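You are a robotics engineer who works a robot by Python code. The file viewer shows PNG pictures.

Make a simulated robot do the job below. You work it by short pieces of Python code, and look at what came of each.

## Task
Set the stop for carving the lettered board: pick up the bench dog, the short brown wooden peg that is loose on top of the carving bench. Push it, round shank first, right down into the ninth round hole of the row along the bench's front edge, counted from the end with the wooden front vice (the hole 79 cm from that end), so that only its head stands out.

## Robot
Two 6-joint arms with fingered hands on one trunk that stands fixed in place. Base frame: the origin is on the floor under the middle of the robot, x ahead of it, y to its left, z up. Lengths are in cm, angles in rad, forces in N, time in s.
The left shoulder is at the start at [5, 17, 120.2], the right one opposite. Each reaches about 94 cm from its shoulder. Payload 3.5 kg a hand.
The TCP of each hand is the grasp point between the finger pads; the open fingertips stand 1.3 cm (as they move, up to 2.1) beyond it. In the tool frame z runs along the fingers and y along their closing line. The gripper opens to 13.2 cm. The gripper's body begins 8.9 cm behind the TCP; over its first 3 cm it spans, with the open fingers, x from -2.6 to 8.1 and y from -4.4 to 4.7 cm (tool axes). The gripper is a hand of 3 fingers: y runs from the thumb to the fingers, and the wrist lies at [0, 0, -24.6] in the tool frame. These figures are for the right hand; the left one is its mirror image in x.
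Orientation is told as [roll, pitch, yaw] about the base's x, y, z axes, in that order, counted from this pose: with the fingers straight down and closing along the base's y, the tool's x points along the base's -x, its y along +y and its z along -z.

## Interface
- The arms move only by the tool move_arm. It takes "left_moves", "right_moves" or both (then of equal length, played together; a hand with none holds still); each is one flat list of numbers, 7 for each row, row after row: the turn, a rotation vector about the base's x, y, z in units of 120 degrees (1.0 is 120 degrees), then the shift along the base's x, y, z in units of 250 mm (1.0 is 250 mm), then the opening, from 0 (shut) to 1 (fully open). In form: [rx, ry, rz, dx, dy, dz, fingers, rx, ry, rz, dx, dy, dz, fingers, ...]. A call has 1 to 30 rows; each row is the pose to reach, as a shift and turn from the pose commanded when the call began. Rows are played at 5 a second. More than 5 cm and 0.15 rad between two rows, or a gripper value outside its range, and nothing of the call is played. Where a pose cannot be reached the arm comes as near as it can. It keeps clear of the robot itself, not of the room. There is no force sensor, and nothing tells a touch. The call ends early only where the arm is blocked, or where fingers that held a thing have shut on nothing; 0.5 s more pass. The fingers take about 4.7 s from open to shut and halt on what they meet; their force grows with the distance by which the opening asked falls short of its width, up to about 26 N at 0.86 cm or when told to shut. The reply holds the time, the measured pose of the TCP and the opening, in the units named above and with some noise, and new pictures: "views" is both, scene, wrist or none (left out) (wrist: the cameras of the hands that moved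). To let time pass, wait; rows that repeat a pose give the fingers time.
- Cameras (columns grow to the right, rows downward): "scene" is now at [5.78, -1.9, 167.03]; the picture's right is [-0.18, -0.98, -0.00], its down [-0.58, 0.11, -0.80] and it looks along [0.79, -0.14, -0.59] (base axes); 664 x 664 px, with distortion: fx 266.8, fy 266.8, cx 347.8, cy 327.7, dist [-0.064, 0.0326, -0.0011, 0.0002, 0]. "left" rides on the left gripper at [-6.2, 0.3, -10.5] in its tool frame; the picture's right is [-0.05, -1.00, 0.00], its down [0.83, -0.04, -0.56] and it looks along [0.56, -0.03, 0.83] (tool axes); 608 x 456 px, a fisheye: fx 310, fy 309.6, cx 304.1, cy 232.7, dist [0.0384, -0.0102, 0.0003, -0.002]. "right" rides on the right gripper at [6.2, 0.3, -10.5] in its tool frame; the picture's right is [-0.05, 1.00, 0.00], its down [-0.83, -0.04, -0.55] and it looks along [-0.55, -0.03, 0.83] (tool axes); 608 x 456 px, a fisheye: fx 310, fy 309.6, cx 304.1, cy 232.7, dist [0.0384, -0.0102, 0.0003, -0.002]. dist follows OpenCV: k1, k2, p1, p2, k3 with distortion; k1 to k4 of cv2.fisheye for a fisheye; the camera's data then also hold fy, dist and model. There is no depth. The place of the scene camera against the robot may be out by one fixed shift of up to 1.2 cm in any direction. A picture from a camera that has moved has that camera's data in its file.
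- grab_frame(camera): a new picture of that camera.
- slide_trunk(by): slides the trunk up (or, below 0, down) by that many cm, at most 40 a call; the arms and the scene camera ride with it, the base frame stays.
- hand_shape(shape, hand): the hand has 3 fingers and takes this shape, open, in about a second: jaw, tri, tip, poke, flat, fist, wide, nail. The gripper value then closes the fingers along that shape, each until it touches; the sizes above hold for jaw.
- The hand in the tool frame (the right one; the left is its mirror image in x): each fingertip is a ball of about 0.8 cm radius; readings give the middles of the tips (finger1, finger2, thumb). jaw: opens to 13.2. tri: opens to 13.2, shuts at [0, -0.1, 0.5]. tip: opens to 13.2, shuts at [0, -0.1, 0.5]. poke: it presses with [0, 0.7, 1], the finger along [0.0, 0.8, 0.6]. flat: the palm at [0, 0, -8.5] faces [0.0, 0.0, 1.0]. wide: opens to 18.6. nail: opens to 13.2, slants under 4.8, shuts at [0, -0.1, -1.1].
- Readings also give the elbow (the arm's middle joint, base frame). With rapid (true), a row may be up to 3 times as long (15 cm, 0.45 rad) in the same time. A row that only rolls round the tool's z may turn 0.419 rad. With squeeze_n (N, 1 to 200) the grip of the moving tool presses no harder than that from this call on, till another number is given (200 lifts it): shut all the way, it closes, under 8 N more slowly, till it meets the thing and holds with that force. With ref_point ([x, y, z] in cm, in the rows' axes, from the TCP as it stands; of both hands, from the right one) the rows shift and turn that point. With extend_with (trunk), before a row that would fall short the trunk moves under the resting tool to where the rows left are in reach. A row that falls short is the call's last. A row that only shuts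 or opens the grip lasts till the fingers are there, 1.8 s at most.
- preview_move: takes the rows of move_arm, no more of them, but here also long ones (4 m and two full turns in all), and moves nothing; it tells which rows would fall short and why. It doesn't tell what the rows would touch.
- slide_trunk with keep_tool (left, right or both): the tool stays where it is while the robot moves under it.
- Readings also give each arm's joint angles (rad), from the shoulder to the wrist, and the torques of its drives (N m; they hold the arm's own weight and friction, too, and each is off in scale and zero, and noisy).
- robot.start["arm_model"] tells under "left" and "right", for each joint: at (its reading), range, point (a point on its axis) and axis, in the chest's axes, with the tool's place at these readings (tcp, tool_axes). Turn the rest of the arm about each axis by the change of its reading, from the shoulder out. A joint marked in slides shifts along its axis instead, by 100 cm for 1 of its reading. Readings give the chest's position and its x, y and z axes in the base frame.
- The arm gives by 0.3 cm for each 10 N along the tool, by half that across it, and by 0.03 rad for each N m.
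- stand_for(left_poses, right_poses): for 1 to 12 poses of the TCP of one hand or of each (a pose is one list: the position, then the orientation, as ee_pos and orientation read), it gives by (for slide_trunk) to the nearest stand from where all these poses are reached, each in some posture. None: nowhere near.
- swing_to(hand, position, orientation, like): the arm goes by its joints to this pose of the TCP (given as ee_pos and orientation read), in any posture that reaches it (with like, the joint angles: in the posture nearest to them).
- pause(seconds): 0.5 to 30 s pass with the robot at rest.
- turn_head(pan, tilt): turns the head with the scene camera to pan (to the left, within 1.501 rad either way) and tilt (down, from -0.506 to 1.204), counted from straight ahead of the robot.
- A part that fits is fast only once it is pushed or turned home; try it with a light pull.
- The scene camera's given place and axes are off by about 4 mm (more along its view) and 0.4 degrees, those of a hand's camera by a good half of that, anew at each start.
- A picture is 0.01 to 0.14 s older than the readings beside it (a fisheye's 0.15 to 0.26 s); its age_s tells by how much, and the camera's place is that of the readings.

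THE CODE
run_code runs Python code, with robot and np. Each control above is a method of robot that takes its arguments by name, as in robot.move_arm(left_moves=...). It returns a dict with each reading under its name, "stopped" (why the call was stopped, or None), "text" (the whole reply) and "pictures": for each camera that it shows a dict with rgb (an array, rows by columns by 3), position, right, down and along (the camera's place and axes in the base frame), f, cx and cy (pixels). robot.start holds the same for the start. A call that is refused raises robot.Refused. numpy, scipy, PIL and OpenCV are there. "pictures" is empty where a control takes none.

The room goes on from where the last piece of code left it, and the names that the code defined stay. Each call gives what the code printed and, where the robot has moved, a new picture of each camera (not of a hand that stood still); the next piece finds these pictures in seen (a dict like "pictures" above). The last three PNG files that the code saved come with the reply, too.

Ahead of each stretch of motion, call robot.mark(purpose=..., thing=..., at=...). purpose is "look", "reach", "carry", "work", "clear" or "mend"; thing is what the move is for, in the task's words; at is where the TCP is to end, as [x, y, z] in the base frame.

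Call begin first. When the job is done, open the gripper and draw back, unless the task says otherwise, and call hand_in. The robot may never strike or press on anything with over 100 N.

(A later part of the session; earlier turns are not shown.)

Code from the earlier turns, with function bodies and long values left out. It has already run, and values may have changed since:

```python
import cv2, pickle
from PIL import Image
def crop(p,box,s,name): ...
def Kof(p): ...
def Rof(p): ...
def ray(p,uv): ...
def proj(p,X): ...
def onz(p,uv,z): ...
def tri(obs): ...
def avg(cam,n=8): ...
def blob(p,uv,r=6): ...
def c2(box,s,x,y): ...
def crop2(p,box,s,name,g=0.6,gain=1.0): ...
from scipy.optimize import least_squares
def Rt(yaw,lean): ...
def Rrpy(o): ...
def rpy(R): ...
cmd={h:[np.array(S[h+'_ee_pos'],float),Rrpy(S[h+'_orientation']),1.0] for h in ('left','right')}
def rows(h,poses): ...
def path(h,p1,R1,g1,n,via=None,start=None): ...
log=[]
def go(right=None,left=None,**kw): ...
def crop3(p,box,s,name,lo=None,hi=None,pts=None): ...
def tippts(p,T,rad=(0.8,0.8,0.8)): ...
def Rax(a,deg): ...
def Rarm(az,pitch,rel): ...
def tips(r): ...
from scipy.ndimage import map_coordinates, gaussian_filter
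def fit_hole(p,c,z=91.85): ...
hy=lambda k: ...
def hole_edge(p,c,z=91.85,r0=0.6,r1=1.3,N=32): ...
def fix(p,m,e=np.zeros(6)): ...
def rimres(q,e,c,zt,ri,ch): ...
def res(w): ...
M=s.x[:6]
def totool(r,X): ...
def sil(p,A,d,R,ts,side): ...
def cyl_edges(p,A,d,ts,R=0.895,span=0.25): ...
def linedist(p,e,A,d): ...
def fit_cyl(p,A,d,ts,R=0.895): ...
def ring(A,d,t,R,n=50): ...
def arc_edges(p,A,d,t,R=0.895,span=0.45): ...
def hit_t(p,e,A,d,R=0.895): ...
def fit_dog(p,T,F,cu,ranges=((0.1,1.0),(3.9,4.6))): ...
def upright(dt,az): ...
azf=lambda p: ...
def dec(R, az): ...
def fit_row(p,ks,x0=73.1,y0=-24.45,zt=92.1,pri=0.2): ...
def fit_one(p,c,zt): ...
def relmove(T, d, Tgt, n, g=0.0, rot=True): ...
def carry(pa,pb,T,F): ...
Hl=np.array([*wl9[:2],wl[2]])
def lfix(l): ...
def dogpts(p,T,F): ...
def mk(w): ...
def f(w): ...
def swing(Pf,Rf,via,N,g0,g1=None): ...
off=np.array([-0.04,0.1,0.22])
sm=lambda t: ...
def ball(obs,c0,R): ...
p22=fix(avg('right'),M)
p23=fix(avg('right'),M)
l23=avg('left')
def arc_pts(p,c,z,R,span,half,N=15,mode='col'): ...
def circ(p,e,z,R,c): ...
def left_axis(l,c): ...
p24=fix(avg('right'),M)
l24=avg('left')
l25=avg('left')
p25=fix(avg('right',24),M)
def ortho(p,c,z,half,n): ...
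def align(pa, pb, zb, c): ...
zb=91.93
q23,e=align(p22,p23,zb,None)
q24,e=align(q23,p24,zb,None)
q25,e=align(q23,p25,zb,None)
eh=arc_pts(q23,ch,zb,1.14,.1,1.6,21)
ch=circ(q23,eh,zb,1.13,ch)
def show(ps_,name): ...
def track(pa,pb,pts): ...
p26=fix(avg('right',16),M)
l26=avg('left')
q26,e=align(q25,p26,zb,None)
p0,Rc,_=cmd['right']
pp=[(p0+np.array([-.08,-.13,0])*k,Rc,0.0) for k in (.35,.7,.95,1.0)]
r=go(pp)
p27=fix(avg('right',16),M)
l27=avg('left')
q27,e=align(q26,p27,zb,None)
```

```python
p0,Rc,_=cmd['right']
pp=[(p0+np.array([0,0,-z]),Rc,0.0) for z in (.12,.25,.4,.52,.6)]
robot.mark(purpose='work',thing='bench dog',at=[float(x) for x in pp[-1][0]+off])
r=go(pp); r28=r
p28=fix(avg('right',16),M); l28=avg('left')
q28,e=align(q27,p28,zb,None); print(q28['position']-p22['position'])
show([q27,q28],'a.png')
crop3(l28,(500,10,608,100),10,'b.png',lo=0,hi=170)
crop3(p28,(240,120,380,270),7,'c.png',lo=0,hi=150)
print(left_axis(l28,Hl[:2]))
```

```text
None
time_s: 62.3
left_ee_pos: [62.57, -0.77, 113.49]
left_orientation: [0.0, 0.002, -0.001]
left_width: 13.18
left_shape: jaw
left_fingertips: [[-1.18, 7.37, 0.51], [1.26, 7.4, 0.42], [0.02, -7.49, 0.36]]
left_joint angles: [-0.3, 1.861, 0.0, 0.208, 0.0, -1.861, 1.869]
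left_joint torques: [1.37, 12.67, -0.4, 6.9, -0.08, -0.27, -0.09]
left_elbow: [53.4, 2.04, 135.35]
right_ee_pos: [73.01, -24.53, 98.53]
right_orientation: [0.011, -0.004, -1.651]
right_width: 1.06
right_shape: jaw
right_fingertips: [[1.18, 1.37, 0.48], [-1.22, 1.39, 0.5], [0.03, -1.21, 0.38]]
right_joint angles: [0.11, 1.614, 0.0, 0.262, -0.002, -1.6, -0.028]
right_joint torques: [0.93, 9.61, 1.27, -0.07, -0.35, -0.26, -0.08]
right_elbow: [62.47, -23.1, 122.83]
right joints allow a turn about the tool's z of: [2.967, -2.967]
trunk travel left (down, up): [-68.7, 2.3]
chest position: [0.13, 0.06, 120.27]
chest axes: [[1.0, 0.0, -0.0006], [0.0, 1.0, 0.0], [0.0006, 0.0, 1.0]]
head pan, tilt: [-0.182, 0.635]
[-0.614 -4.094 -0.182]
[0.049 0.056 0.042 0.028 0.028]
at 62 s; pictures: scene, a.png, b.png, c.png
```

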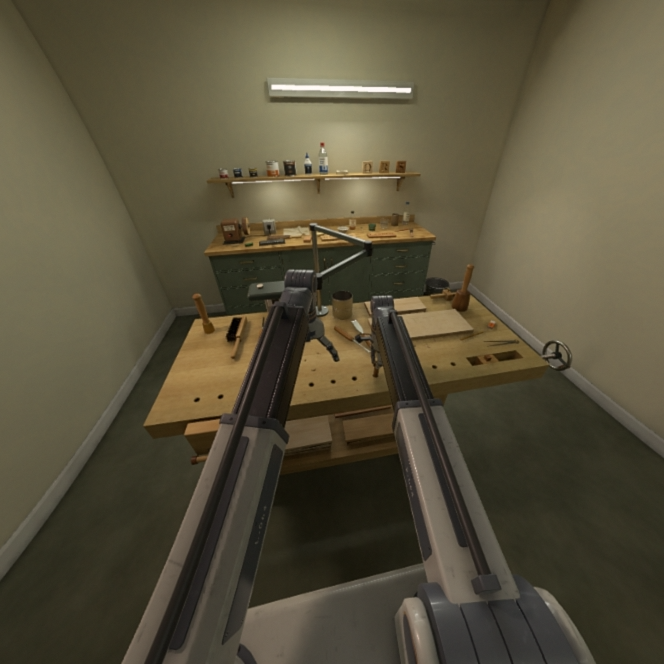

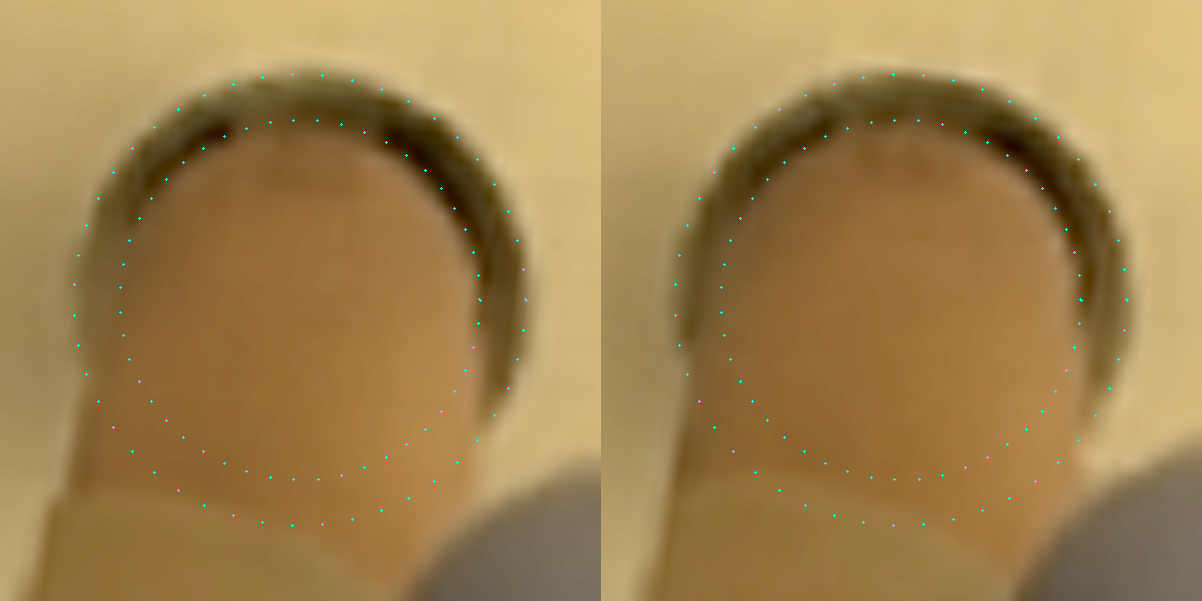

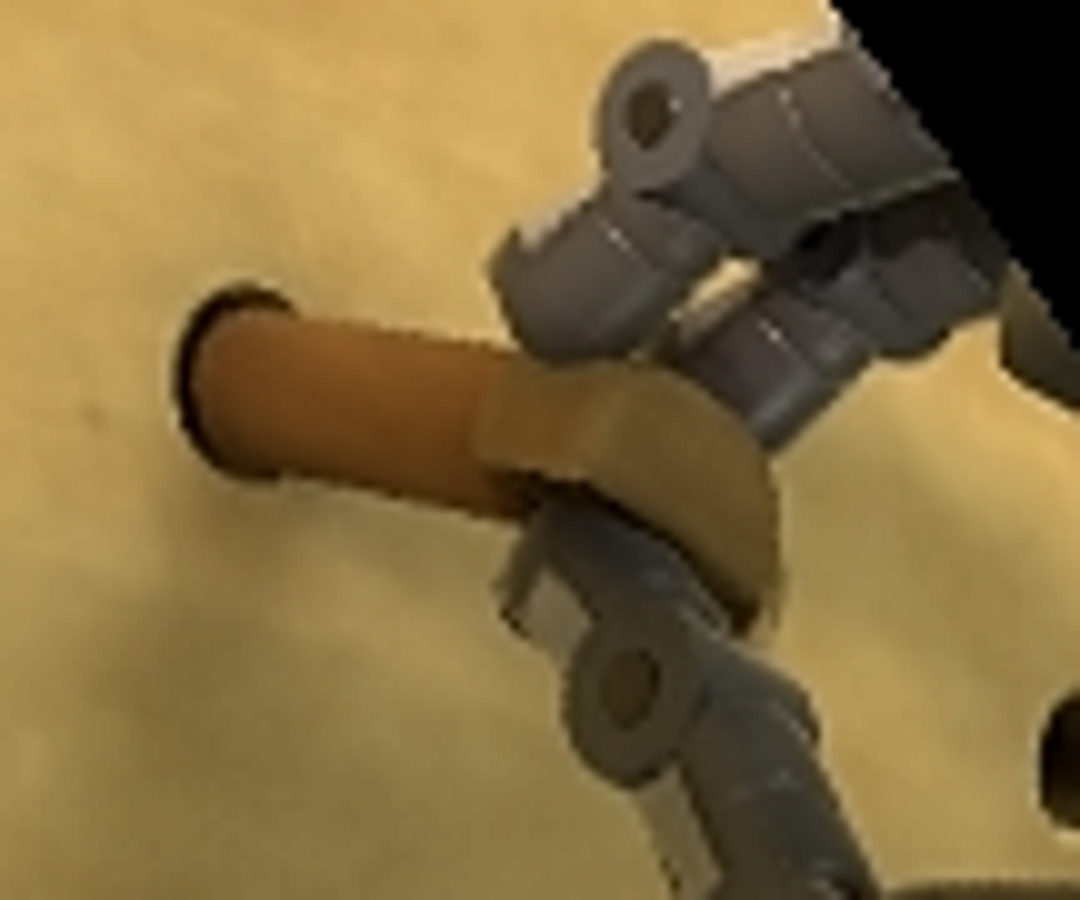

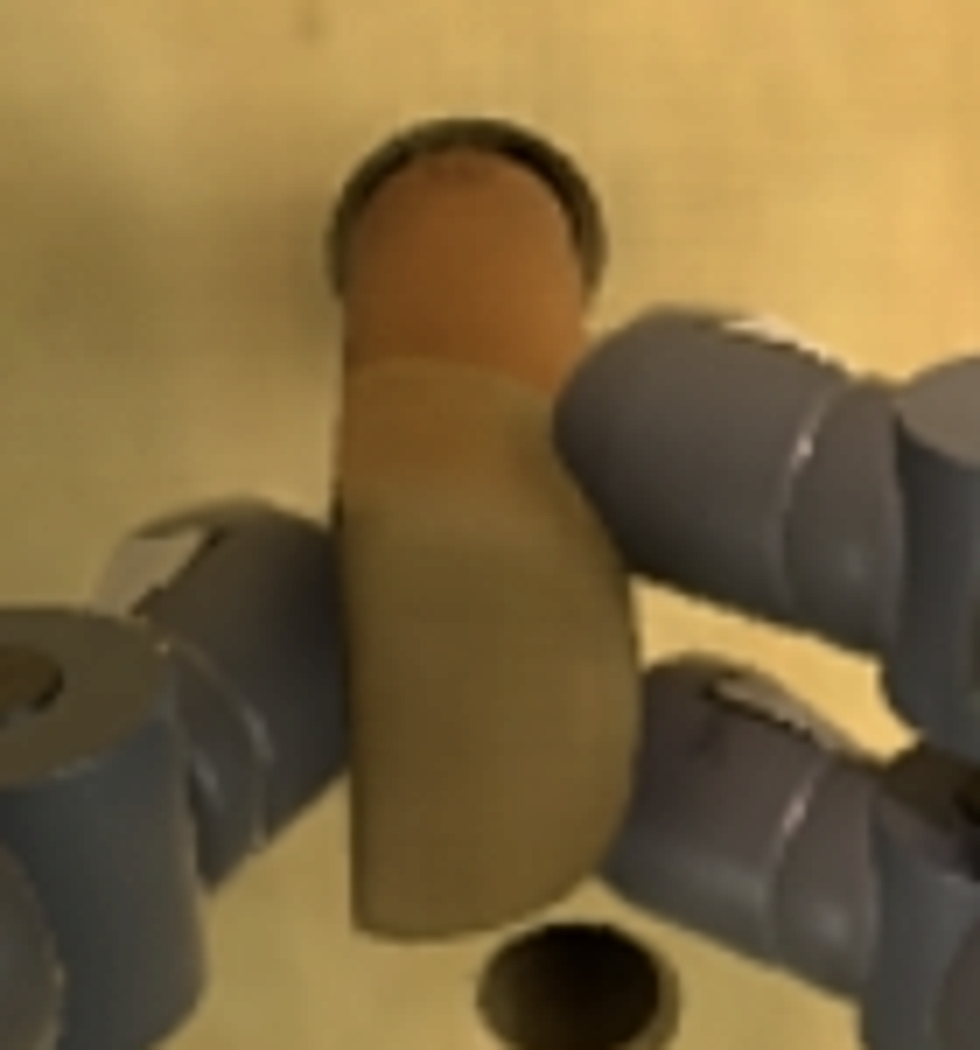

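```python
head22=np.array([ch[0]+0.266+0.07,ch[1]+3.98,zb+6.3])
def headpos(q): return carry(p22,q,head22,np.eye(3))[0]-[ch[0],ch[1],zb+6.3]
for q in (q23,q24,q25,q26,q27,q28): print(headpos(q))
hp_=headpos(q28); cxy=np.clip(-hp_[:2],-.2,.2)*0.7
p0,Rc,_=cmd['right']
pp=[(p0+np.array([*(cxy*k),-z]),Rc,0.0) for k,z in ((.4,0),(.8,.05),(1,.15),(1,.3),(1,.45),(1,.55),(1,.6))]
robot.mark(purpose='work',thing='bench dog',at=[float(x) for x in pp[-1][0]+off])
r=go(pp,squeeze_n=26); r29=r
p29=fix(avg('right',16),M); l29=avg('left')
q29,e=align(q28,p29,zb,None); print(headpos(q29))
show([q28,q29],'a.png')
crop3(l29,(500,10,608,100),10,'b.png',lo=0,hi=170)
crop3(p29,(240,120,380,270),7,'c.png',lo=0,hi=150)
```

```text
[0.101 0.151 0.639]
[ 0.162  0.113 -0.078]
[ 0.026  0.071 -0.106]
[-0.042 -0.046 -0.063]
[-0.203 -0.205 -0.049]
[-0.111 -0.132 -0.182]
None
time_s: 64.0
left_ee_pos: [62.59, -0.59, 113.47]
left_orientation: [0.0, 0.0, -0.001]
left_width: 13.18
left_shape: jaw
left_fingertips: [[-1.18, 7.37, 0.51], [1.26, 7.4, 0.42], [0.02, -7.49, 0.36]]
left_joint angles: [-0.298, 1.861, 0.0, 0.208, 0.0, -1.861, 1.869]
left_joint torques: [2.09, 12.47, -0.36, 6.86, -0.1, -0.34, -0.04]
left_elbow: [53.4, 2.04, 135.35]
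right_ee_pos: [73.31, -24.4, 98.26]
right_orientation: [0.018, -0.003, -1.652]
right_width: 1.11
right_shape: jaw
right_fingertips: [[1.18, 1.37, 0.48], [-1.22, 1.39, 0.5], [0.01, -1.11, 0.31]]
right_joint angles: [0.108, 1.613, 0.0, 0.262, -0.003, -1.593, -0.026]
right_joint torques: [1.14, 3.05, 0.67, -2.26, -0.51, -0.65, 0.04]
right_elbow: [62.67, -22.98, 122.59]
right joints allow a turn about the tool's z of: [2.967, -2.967]
trunk travel left (down, up): [-68.7, 2.3]
chest position: [0.01, 0.04, 120.14]
chest axes: [[1.0, 0.0, 0.0], [0.0, 1.0, -0.0003], [0.0, 0.0003, 1.0]]
head pan, tilt: [-0.182, 0.635]
[ 0.085 -0.089 -0.326]
at 64 s; pictures: scene, a.png, b.png, c.png
```

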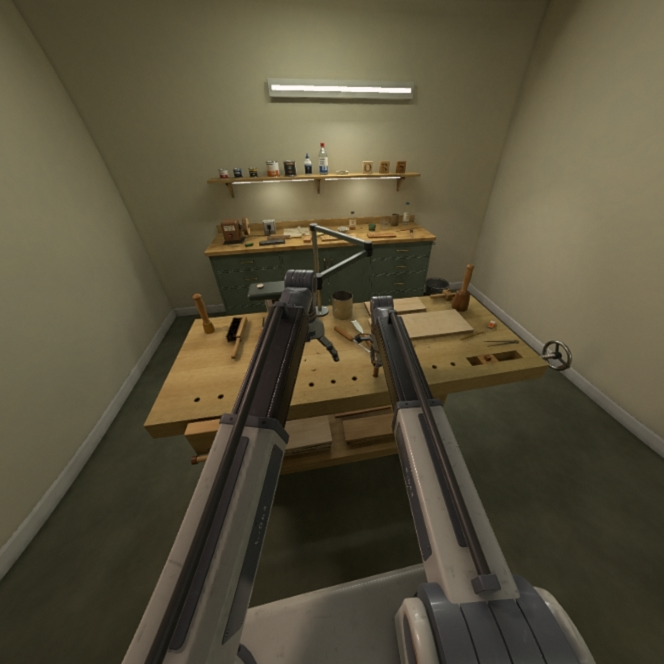

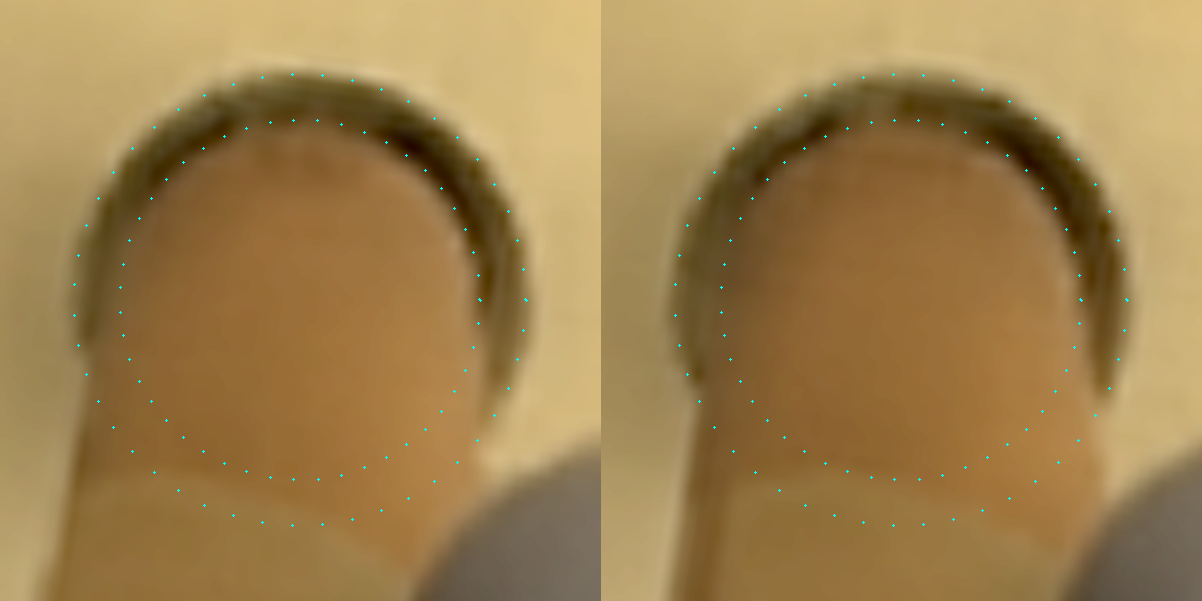

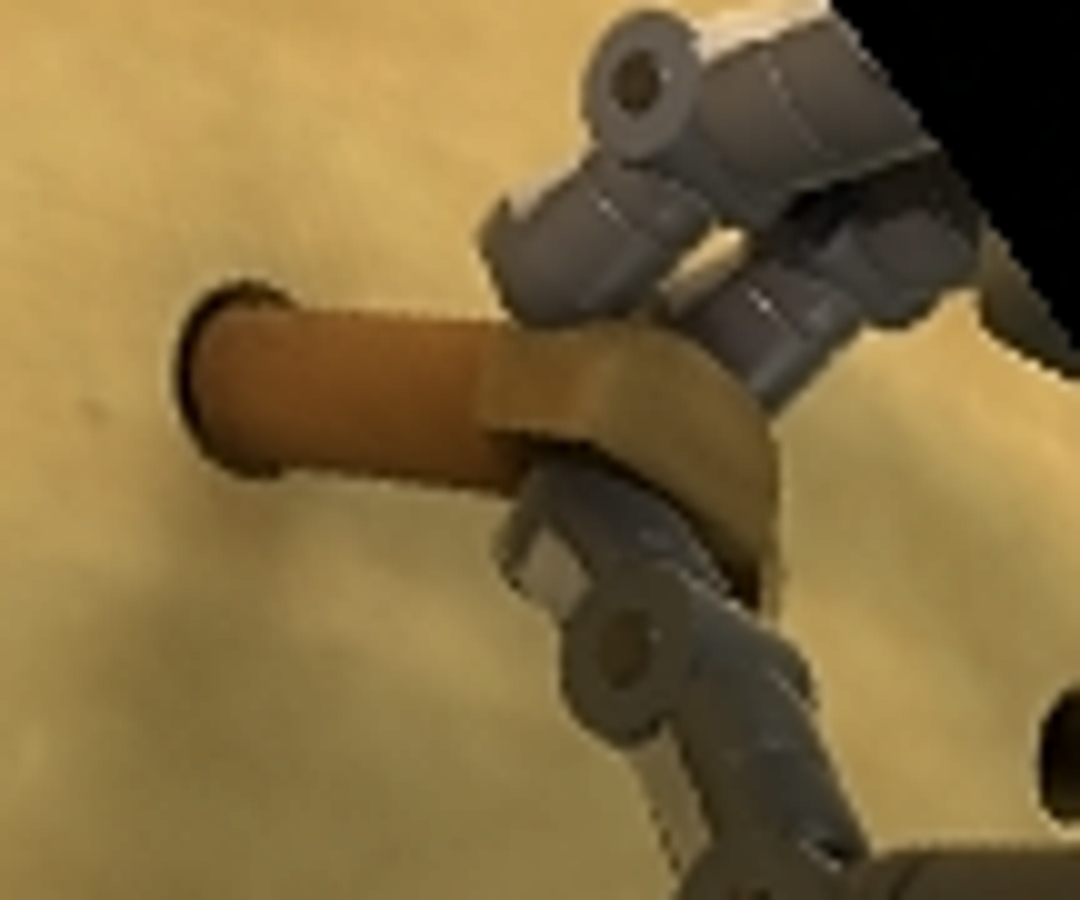

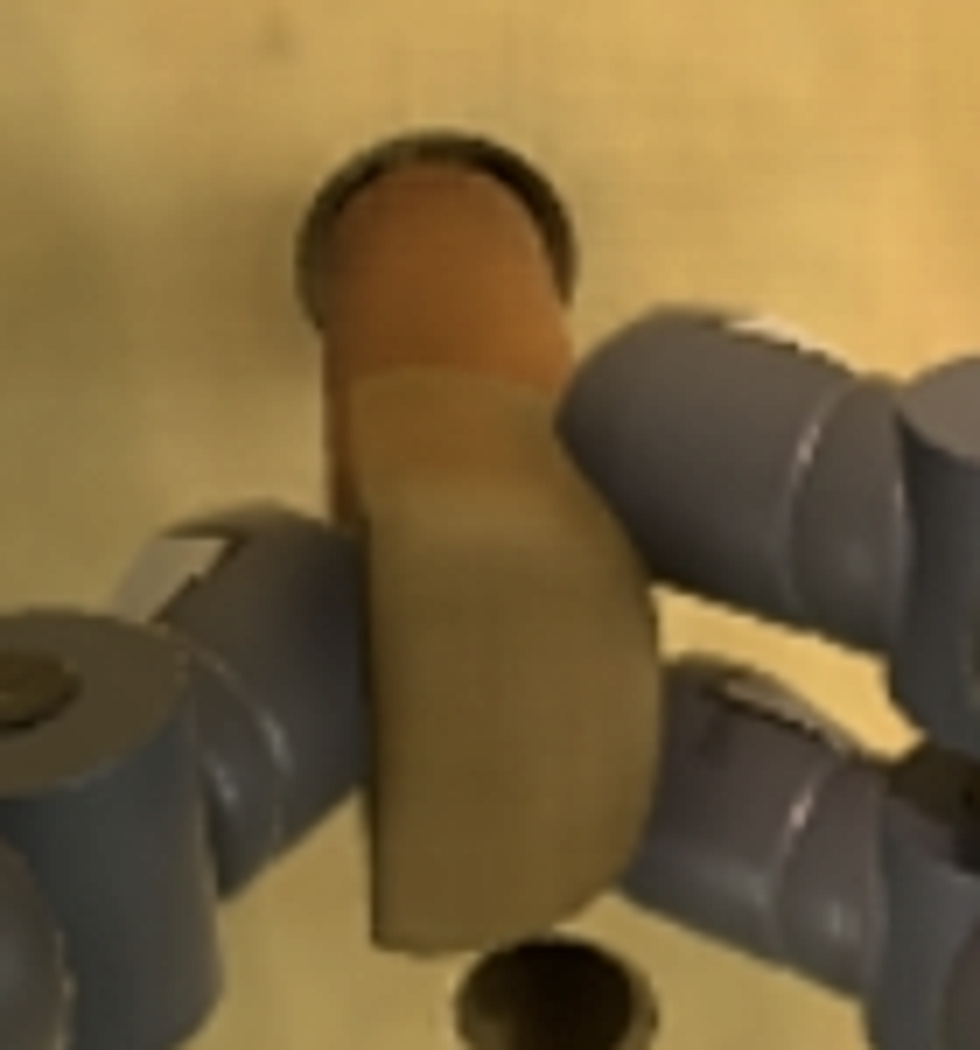

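```python
p0,Rc,_=cmd['right']
pp=[(p0+np.array([0,.1*k,z]),Rax([.85,-.5,0],1.5*k)@Rc,0.0) for k,z in ((.25,.15),(.5,.35),(.75,.55),(1,.72),(1,.85),(1,.92))]
robot.mark(purpose='work',thing='bench dog',at=[float(x) for x in pp[-1][0]+off])
r=go(pp); r30=r
p30=fix(avg('right',16),M); l30=avg('left')
q30,e=align(q29,p30,zb,None); print(headpos(q30))
show([q29,q30],'a.png')
crop3(l30,(500,10,608,100),10,'b.png',lo=0,hi=170)
crop3(p30,(240,120,380,270),7,'c.png',lo=0,hi=150)
```

```text
None
time_s: 65.5
left_ee_pos: [62.62, -0.7, 113.43]
left_orientation: [0.002, 0.002, -0.001]
left_width: 13.18
left_shape: jaw
left_fingertips: [[-1.18, 7.37, 0.51], [1.26, 7.4, 0.42], [0.02, -7.49, 0.36]]
left_joint angles: [-0.298, 1.861, 0.0, 0.208, 0.0, -1.862, 1.869]
left_joint torques: [1.88, 12.56, -0.2, 6.55, -0.02, -0.32, -0.05]
left_elbow: [53.4, 2.04, 135.35]
right_ee_pos: [73.2, -24.35, 98.41]
right_orientation: [0.021, 0.016, -1.651]
right_width: 1.11
right_shape: jaw
right_fingertips: [[1.18, 1.37, 0.48], [-1.22, 1.39, 0.5], [0.01, -1.11, 0.31]]
right_joint angles: [0.113, 1.614, 0.0, 0.26, 0.017, -1.593, -0.033]
right_joint torques: [-0.31, 14.33, 0.95, -0.37, 0.03, -0.39, -0.02]
right_elbow: [62.5, -23.68, 122.94]
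right joints allow a turn about the tool's z of: [2.967, -2.967]
trunk travel left (down, up): [-68.7, 2.3]
chest position: [0.14, -0.01, 120.16]
chest axes: [[1.0, 0.0, -0.0012], [0.0, 1.0, 0.0003], [0.0012, -0.0003, 1.0]]
head pan, tilt: [-0.182, 0.635]
[-0.005 -0.108 -0.219]
at 66 s; pictures: scene, a.png, b.png, c.png
```

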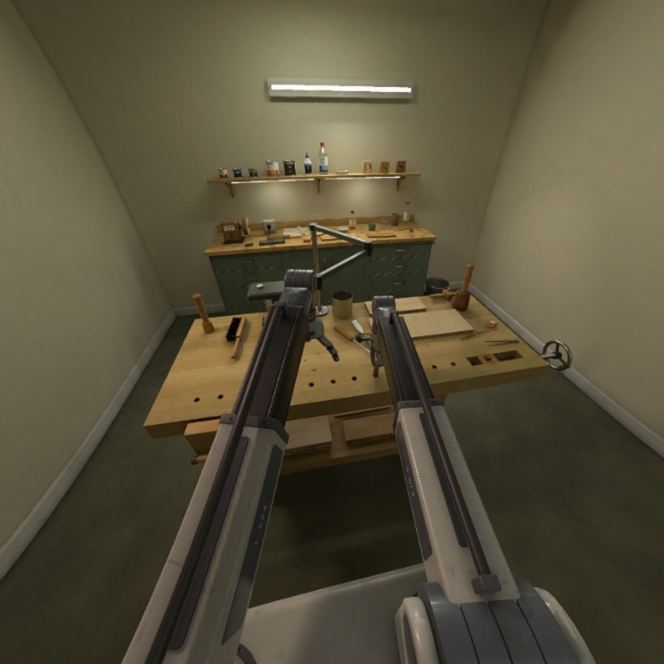

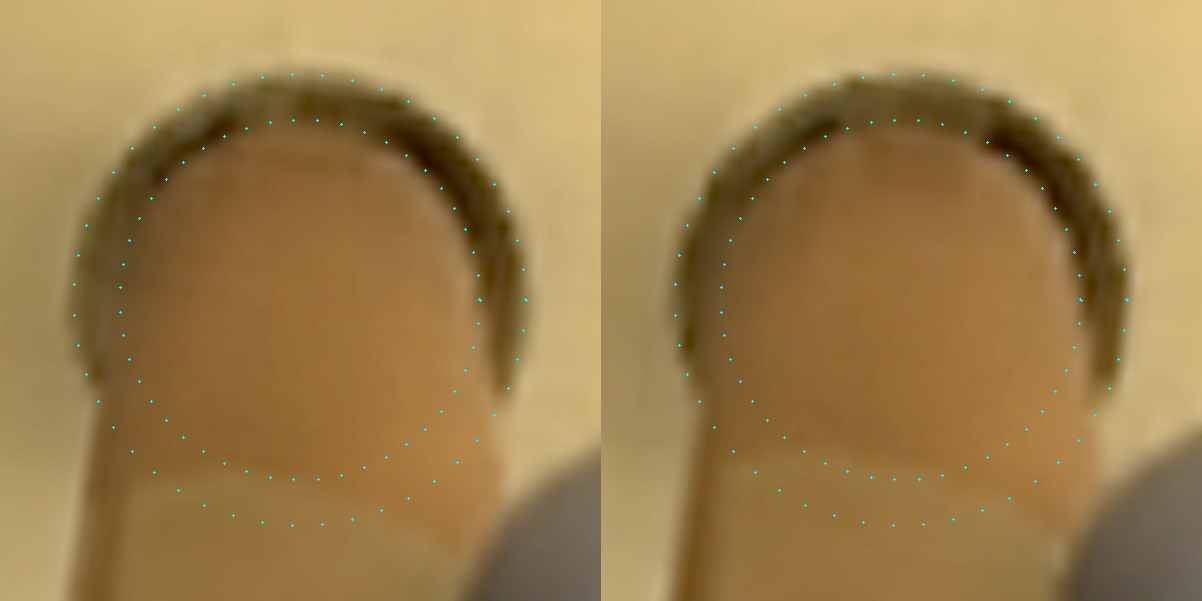

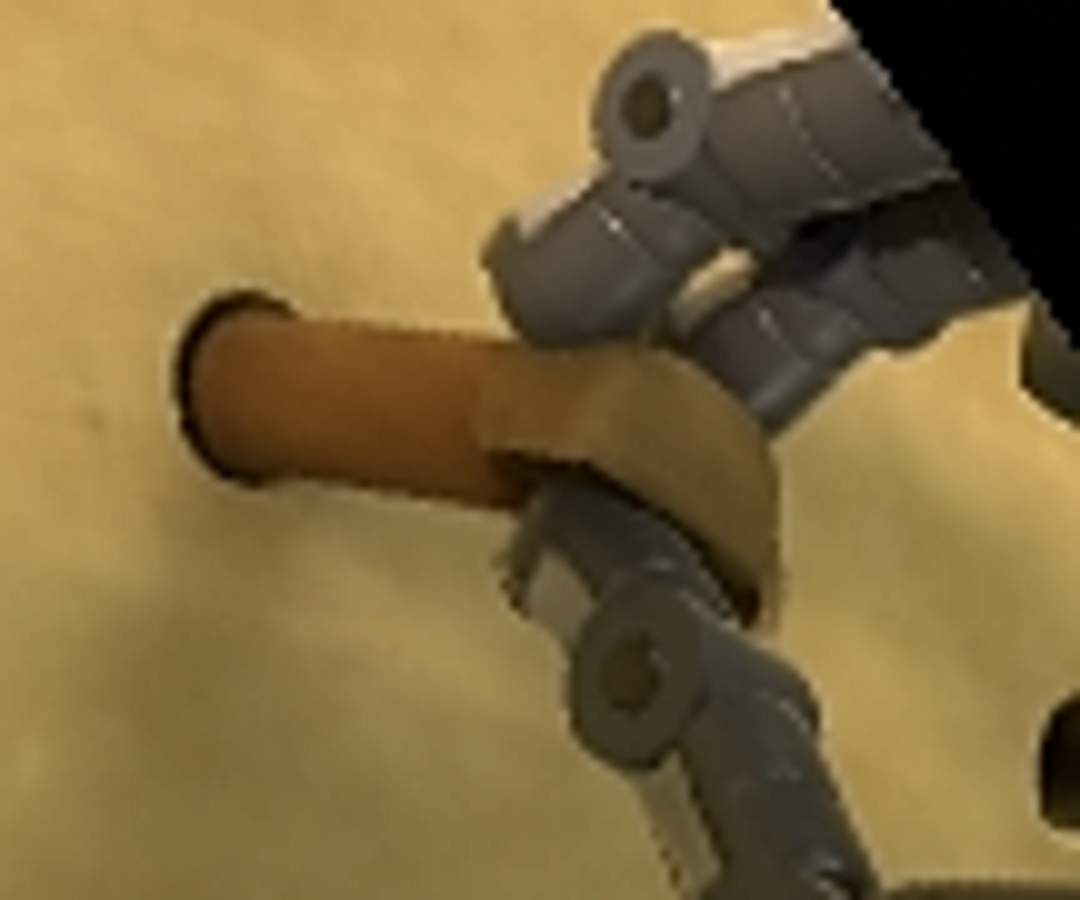

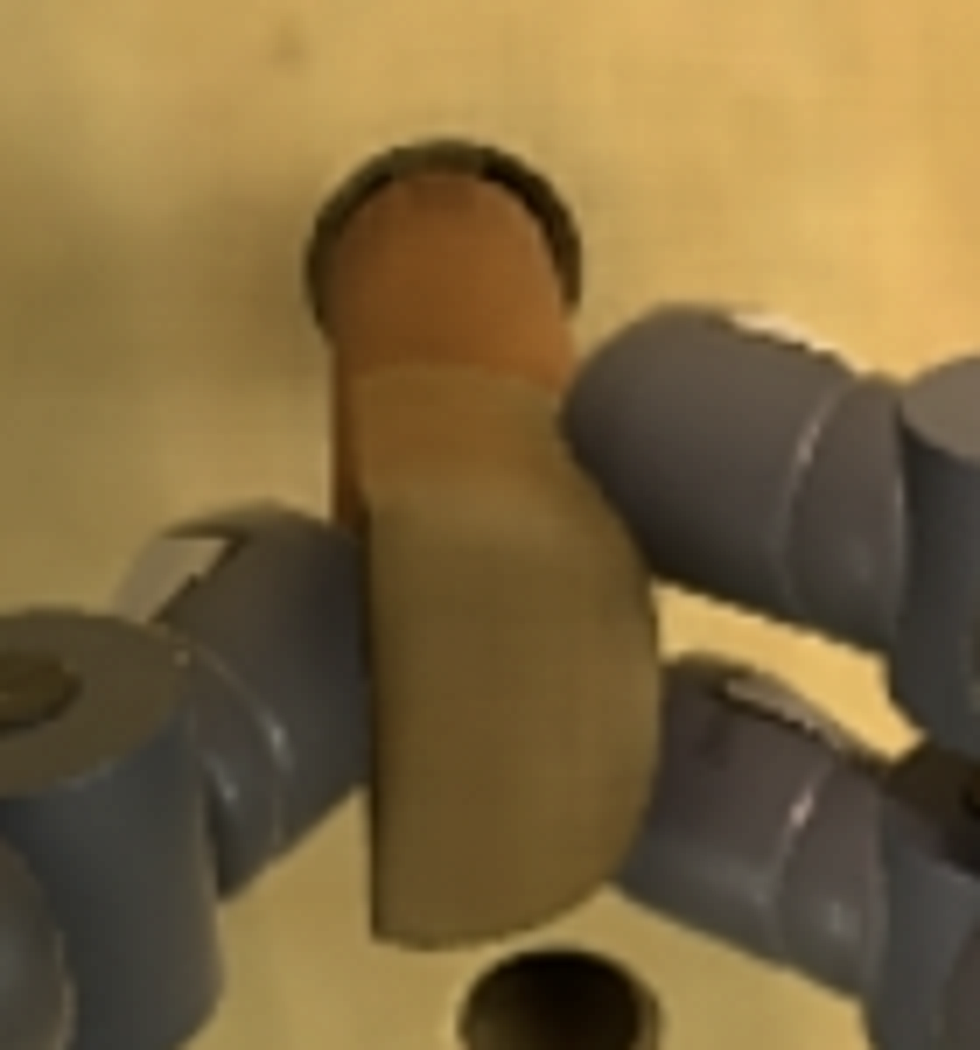

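```python
p0,Rc,_=cmd['right']
pp=[(p0+np.array([0,.04*k,-.05*k]),Rax([.15,-1,0],2.0*k)@Rc,0.0) for k in (.25,.55,.8,.95,1)]
robot.mark(purpose='work',thing='bench dog',at=[float(x) for x in pp[-1][0]+off])
r=go(pp); r31=r
p31=fix(avg('right',16),M); l31=avg('left')
q31,e=align(q30,p31,zb,None); print(headpos(q31))
show([q30,q31],'a.png')
crop3(l31,(500,10,608,100),10,'b.png',lo=0,hi=170)
crop3(p31,(240,120,380,270),7,'c.png',lo=0,hi=150)
```

```text
None
time_s: 66.6
left_ee_pos: [62.59, -0.69, 113.44]
left_orientation: [0.002, 0.002, -0.001]
left_width: 13.18
left_shape: jaw
left_fingertips: [[-1.18, 7.37, 0.51], [1.26, 7.4, 0.42], [0.02, -7.49, 0.36]]
left_joint angles: [-0.298, 1.861, 0.0, 0.208, 0.0, -1.861, 1.869]
left_joint torques: [1.56, 12.86, -0.07, 6.66, -0.05, -0.24, -0.05]
left_elbow: [53.4, 2.04, 135.35]
right_ee_pos: [72.87, -24.31, 98.37]
right_orientation: [0.054, 0.027, -1.651]
right_width: 1.11
right_shape: jaw
right_fingertips: [[1.18, 1.37, 0.48], [-1.22, 1.39, 0.5], [0.01, -1.11, 0.31]]
right_joint angles: [0.119, 1.614, 0.0, 0.251, 0.03, -1.562, -0.038]
right_joint torques: [-0.43, 12.85, 0.94, -0.61, 0.12, -0.25, 0.13]
right_elbow: [61.73, -24.04, 122.52]
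right joints allow a turn about the tool's z of: [2.967, -2.967]
trunk travel left (down, up): [-68.7, 2.3]
chest position: [0.11, 0.0, 120.18]
chest axes: [[1.0, 0.0, -0.0009], [0.0, 1.0, 0.0003], [0.0009, -0.0003, 1.0]]
head pan, tilt: [-0.182, 0.635]
[-0.073 -0.1   -0.276]
at 67 s; pictures: scene, a.png, b.png, c.png
```

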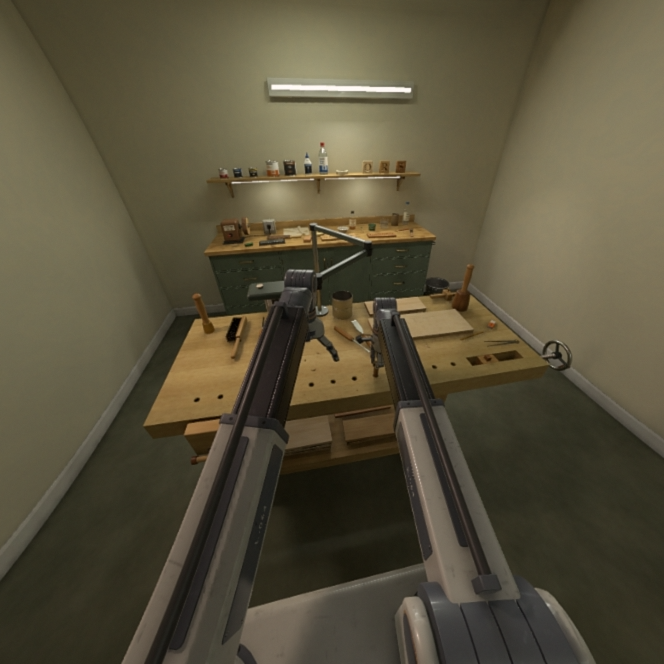

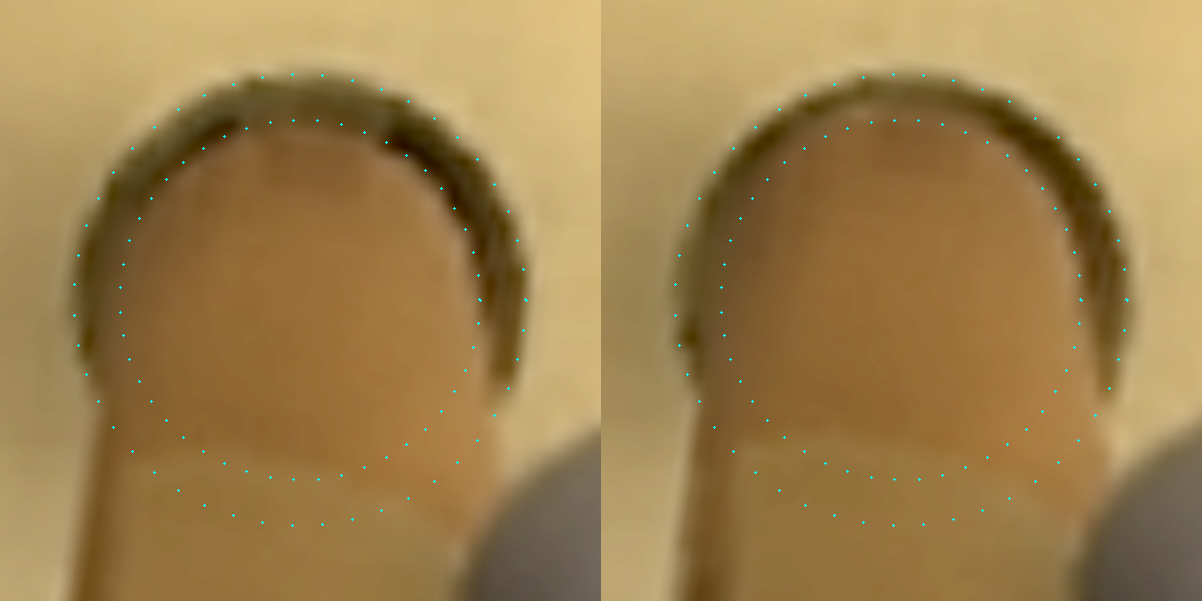

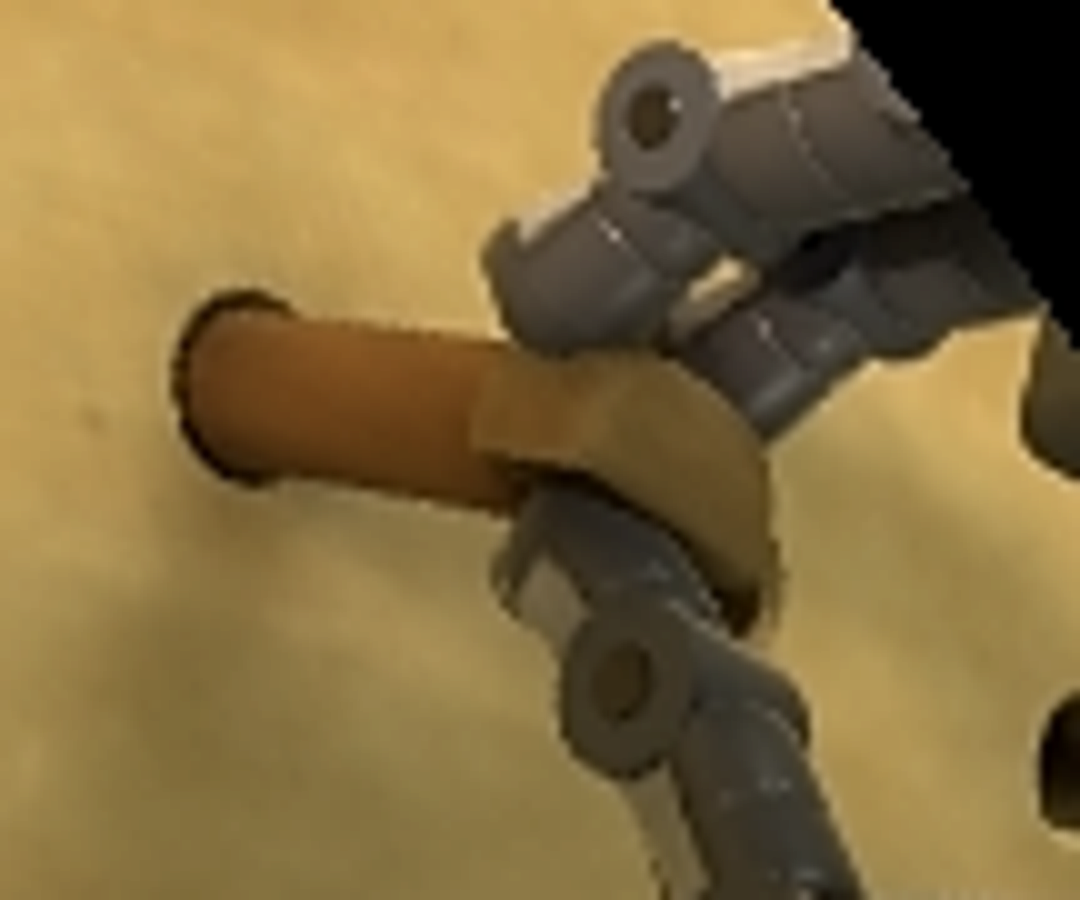

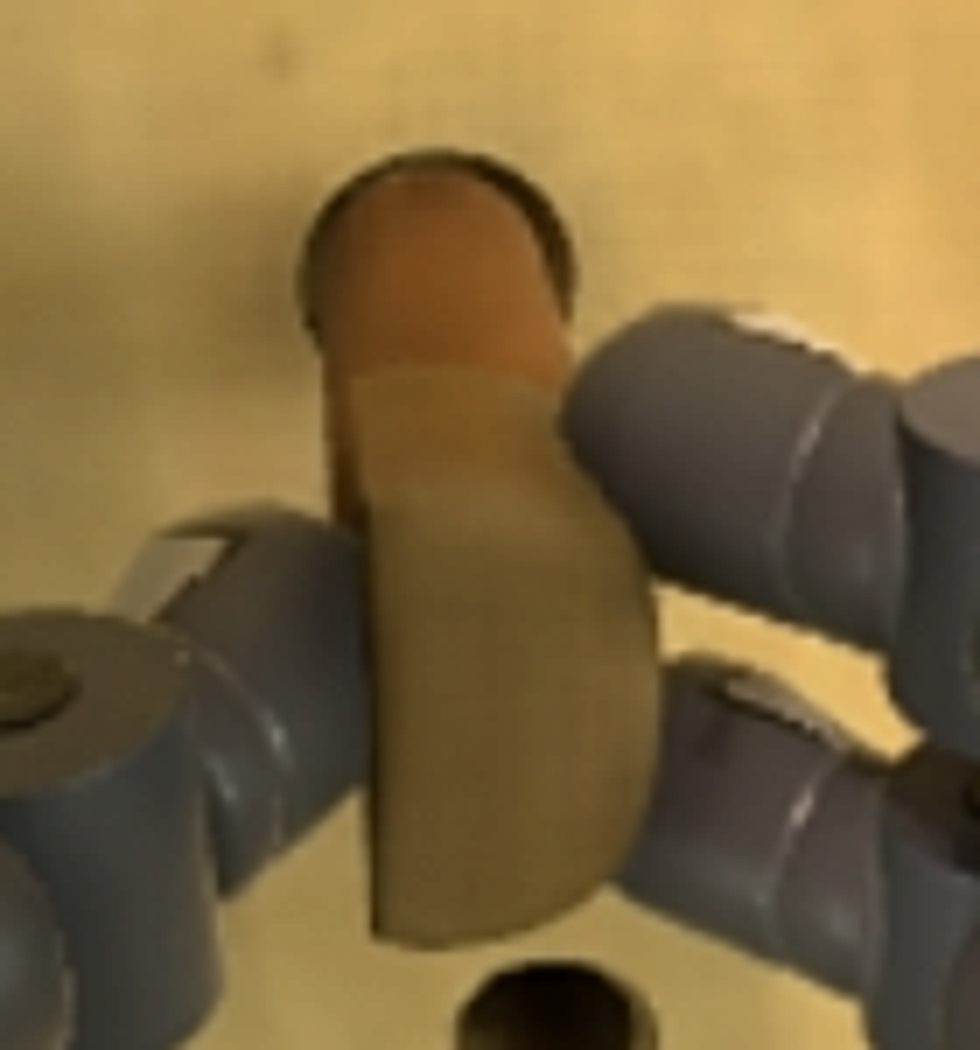

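```python
def radial(q,c,ang,rr,z=None):
    z=zb if z is None else z
    uv=proj(q,np.c_[c[0]+rr*np.cos(ang),c[1]+rr*np.sin(ang),np.full(len(rr),z)]); im=q['rgb'].astype(float)
    return np.stack([map_coordinates(im[...,k],[uv[:,1],uv[:,0]],order=3) for k in range(3)],1)
def two_circles(q):
    A_=np.radians(np.linspace(-5,175,37)); rr=np.linspace(.65,1.35,141); rim=[];tip=[]
    for a_ in A_:
        v=radial(q,ch,a_,rr); g=np.gradient(gaussian_filter(v[:,1],2)); i=np.argmax(np.where(rr>1.02,g,-9)); rim.append(rr[i])
        g=np.gradient(gaussian_filter(v[:,0],2)); j=np.argmin(np.where(rr<rr[i]-.03,g,9)); tip.append(rr[j])
    U_=np.c_[np.cos(A_),np.sin(A_)]; o=[]
    for r_,R_ in ((rim,1.13),(tip,.9)):
        X=U_*np.array(r_)[:,None]
        o.append(least_squares(lambda w:np.linalg.norm(X-w[:2],axis=1)-w[2],[0,0,R_],loss='cauchy',f_scale=.015).x)
    return o
Qs=dict(zip(range(23,32),(q23,q24,q25,q26,q27,q28,q29,q30,q31))); Ls=dict(zip(range(23,32),(l23,l24,l25,l26,l27,l28,l29,l30,l31)))
def shift(a_,b_,poly,init=(0,0)):
    m=np.zeros(a_.shape[:2],np.uint8); cv2.fillPoly(m,[np.array(poly,np.int32)],1); yy,xx=np.nonzero(m)
    ga=gaussian_filter(a_.astype(float).mean(2),.7)[yy,xx]; gb=gaussian_filter(b_.astype(float).mean(2),.7)
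    def f(w): v=map_coordinates(gb,[yy+w[1],xx+w[0]],order=1); return (v-v.mean())/v.std()-(ga-ga.mean())/ga.std()
    return least_squares(f,np.array(init)+.01).x
for k,q in Qs.items():
    rim,tip=two_circles(q); rr_=log[[i for i,x in enumerate(log) if x is globals()['r%d'%k]][0]]
    sh_=shift(p23['rgb'],q['rgb'],[(286,243),(302,243),(302,258),(286,258)])
    print(k,'rim',rim,'tip',tip,'d',tip[:2]-rim[:2],'head',headpos(q),'px',sh_,'tq',rr_['right_joint torques'])
print(shift(p23['rgb'],p22['rgb'],[(286,243),(302,243),(302,258),(286,258)]))
# hole 8 from straight above
c8_=ch+[0,8]; a_=np.ascontiguousarray((np.clip(ortho(q28,c8_,zb,1.5,801)/170.,0,1)**.7*255).astype(np.uint8)); Image.fromarray(a_).save('a.png')
A_=np.radians(np.arange(0,360,10)); rr=np.linspace(.75,1.05,61); X=[]
for a_ in A_:
    v=radial(p22,c8_,a_,rr,zb-.2); X.append(rr[np.argmax(np.gradient(gaussian_filter(v.mean(1),2)))]*np.array([np.cos(a_),np.sin(a_)]))
print('bore',least_squares(lambda w:np.linalg.norm(np.array(X)-w[:2],axis=1)-w[2],[0,0,.93],loss='cauchy',f_scale=.015).x)
```

```text
23 rim [ 0.    -0.002  1.131] tip [-0.053 -0.117  0.903] d [-0.053 -0.115] head [0.101 0.151 0.639] px [0. 0.] tq [-0.15, 16.02, 1.14, 1.34, -0.12, -0.05, -0.01]
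24 rim [0.006 0.002 1.124] tip [0.098 0.025 0.921] d [0.092 0.023] head [ 0.162  0.113 -0.078] px [-0.021  0.683] tq [0.32, 10.99, 0.53, 1.22, -0.12, 0.13, -0.05]
25 rim [ 0.004 -0.02   1.139] tip [0.095 0.038 0.915] d [0.091 0.058] head [ 0.026  0.071 -0.106] px [-0.346  0.783] tq [0.66, 11.83, 1.07, 0.34, -0.04, -0.11, 0.01]
26 rim [ 0.008 -0.004  1.134] tip [0.083 0.017 0.925] d [0.074 0.021] head [-0.042 -0.046 -0.063] px [-0.362  0.079] tq [0.01, 15.08, 0.81, 0.37, -0.07, -0.18, -0.01]
27 rim [0.005 0.007 1.131] tip [-0.021 -0.042  0.902] d [-0.026 -0.05 ] head [-0.203 -0.205 -0.049] px [-0.465 -0.393] tq [0.54, 15.63, 0.99, 1.06, -0.23, -0.31, 0.03]
28 rim [0.016 0.013 1.125] tip [-0.019 -0.025  0.902] d [-0.036 -0.038] head [-0.111 -0.132 -0.182] px [-0.287  0.86 ] tq [0.93, 9.61, 1.27, -0.07, -0.35, -0.26, -0.08]
29 rim [-0.005 -0.013  1.144] tip [-0.008 -0.009  0.89 ] d [-0.003  0.004] head [ 0.085 -0.089 -0.326] px [1.955 2.987] tq [1.14, 3.05, 0.67, -2.26, -0.51, -0.65, 0.04]
30 rim [-0.    -0.004  1.137] tip [-0.017 -0.048  0.914] d [-0.017 -0.044] head [-0.005 -0.108 -0.219] px [1.961 1.895] tq [-0.31, 14.33, 0.95, -0.37, 0.03, -0.39, -0.02]
31 rim [ 0.012 -0.008  1.139] tip [-0.016  0.068  0.905] d [-0.027  0.076] head [-0.073 -0.1   -0.276] px [1.881 1.894] tq [-0.43, 12.85, 0.94, -0.61, 0.12, -0.25, 0.13]
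[ 0.195 -0.43 ]
bore [-0.002 -0.099  0.928]
at 67 s; pictures: a.png
```

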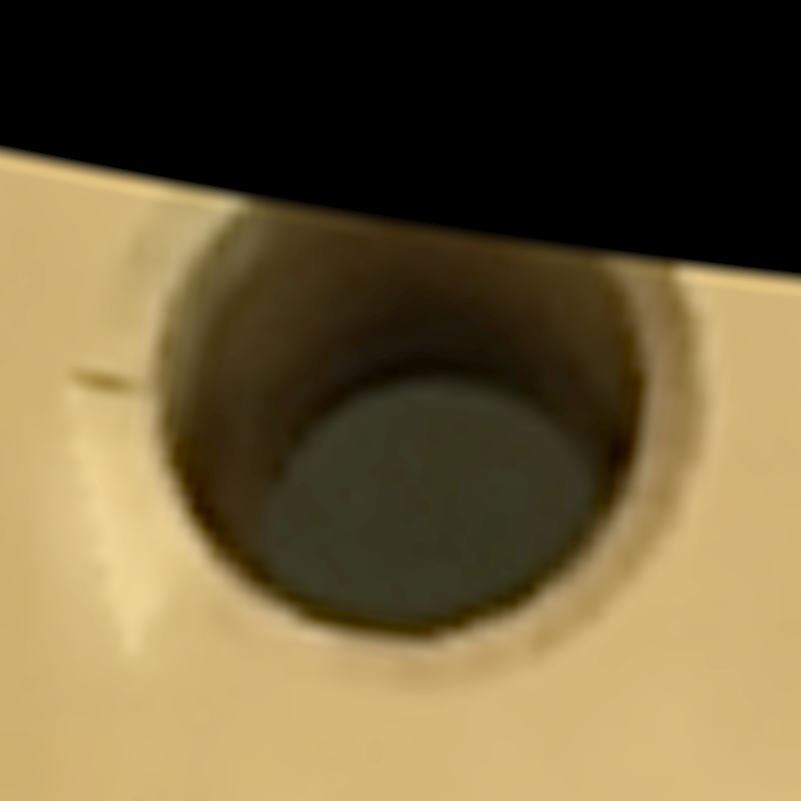

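```python
p0,Rc,_=cmd['right']
pp=[(p0+np.array([.1*k,0,-z]),Rax([-1,-1,0],2.3*k)@Rc,0.0) for k,z in ((.1,.1),(.3,.18),(.5,.2),(.7,.2),(.9,.2),(1,.2))]
robot.mark(purpose='work',thing='bench dog',at=[float(x) for x in pp[-1][0]+off])
r=go(pp); r32=r
p32=fix(avg('right',16),M); l32=avg('left')
q32,e=align(q31,p32,zb,None); print(headpos(q32),two_circles(q32))
show([q31,q32],'a.png')
crop3(l32,(500,10,608,100),10,'b.png',lo=0,hi=170)
crop3(p32,(240,120,380,270),7,'c.png',lo=0,hi=150)
```

```text
None
time_s: 68.1
left_ee_pos: [62.58, -0.69, 113.44]
left_orientation: [0.002, 0.002, -0.001]
left_width: 13.18
left_shape: jaw
left_fingertips: [[-1.18, 7.37, 0.51], [1.26, 7.4, 0.42], [0.02, -7.49, 0.36]]
left_joint angles: [-0.298, 1.861, 0.0, 0.208, 0.0, -1.862, 1.869]
left_joint torques: [1.69, 12.93, -0.28, 6.84, -0.06, -0.27, -0.12]
left_elbow: [53.4, 2.04, 135.35]
right_ee_pos: [73.05, -24.16, 98.35]
right_orientation: [0.082, 0.003, -1.65]
right_width: 1.1
right_shape: jaw
right_fingertips: [[1.18, 1.37, 0.48], [-1.22, 1.39, 0.5], [0.01, -1.11, 0.31]]
right_joint angles: [0.108, 1.614, 0.0, 0.244, 0.003, -1.531, -0.028]
right_joint torques: [-0.37, 12.08, 1.17, 1.7, 0.03, 0.16, 0.06]
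right_elbow: [60.95, -23.12, 122.29]
right joints allow a turn about the tool's z of: [2.967, -2.967]
trunk travel left (down, up): [-68.7, 2.3]
chest position: [0.1, 0.0, 120.17]
chest axes: [[1.0, 0.0, -0.0008], [0.0, 1.0, 0.0002], [0.0008, -0.0002, 1.0]]
head pan, tilt: [-0.182, 0.635]
[-0.046  0.023 -0.386] [array([0.003, 0.038, 1.129]), array([-0.009,  0.086,  0.915])]
at 68 s; pictures: scene, a.png, b.png, c.png
```

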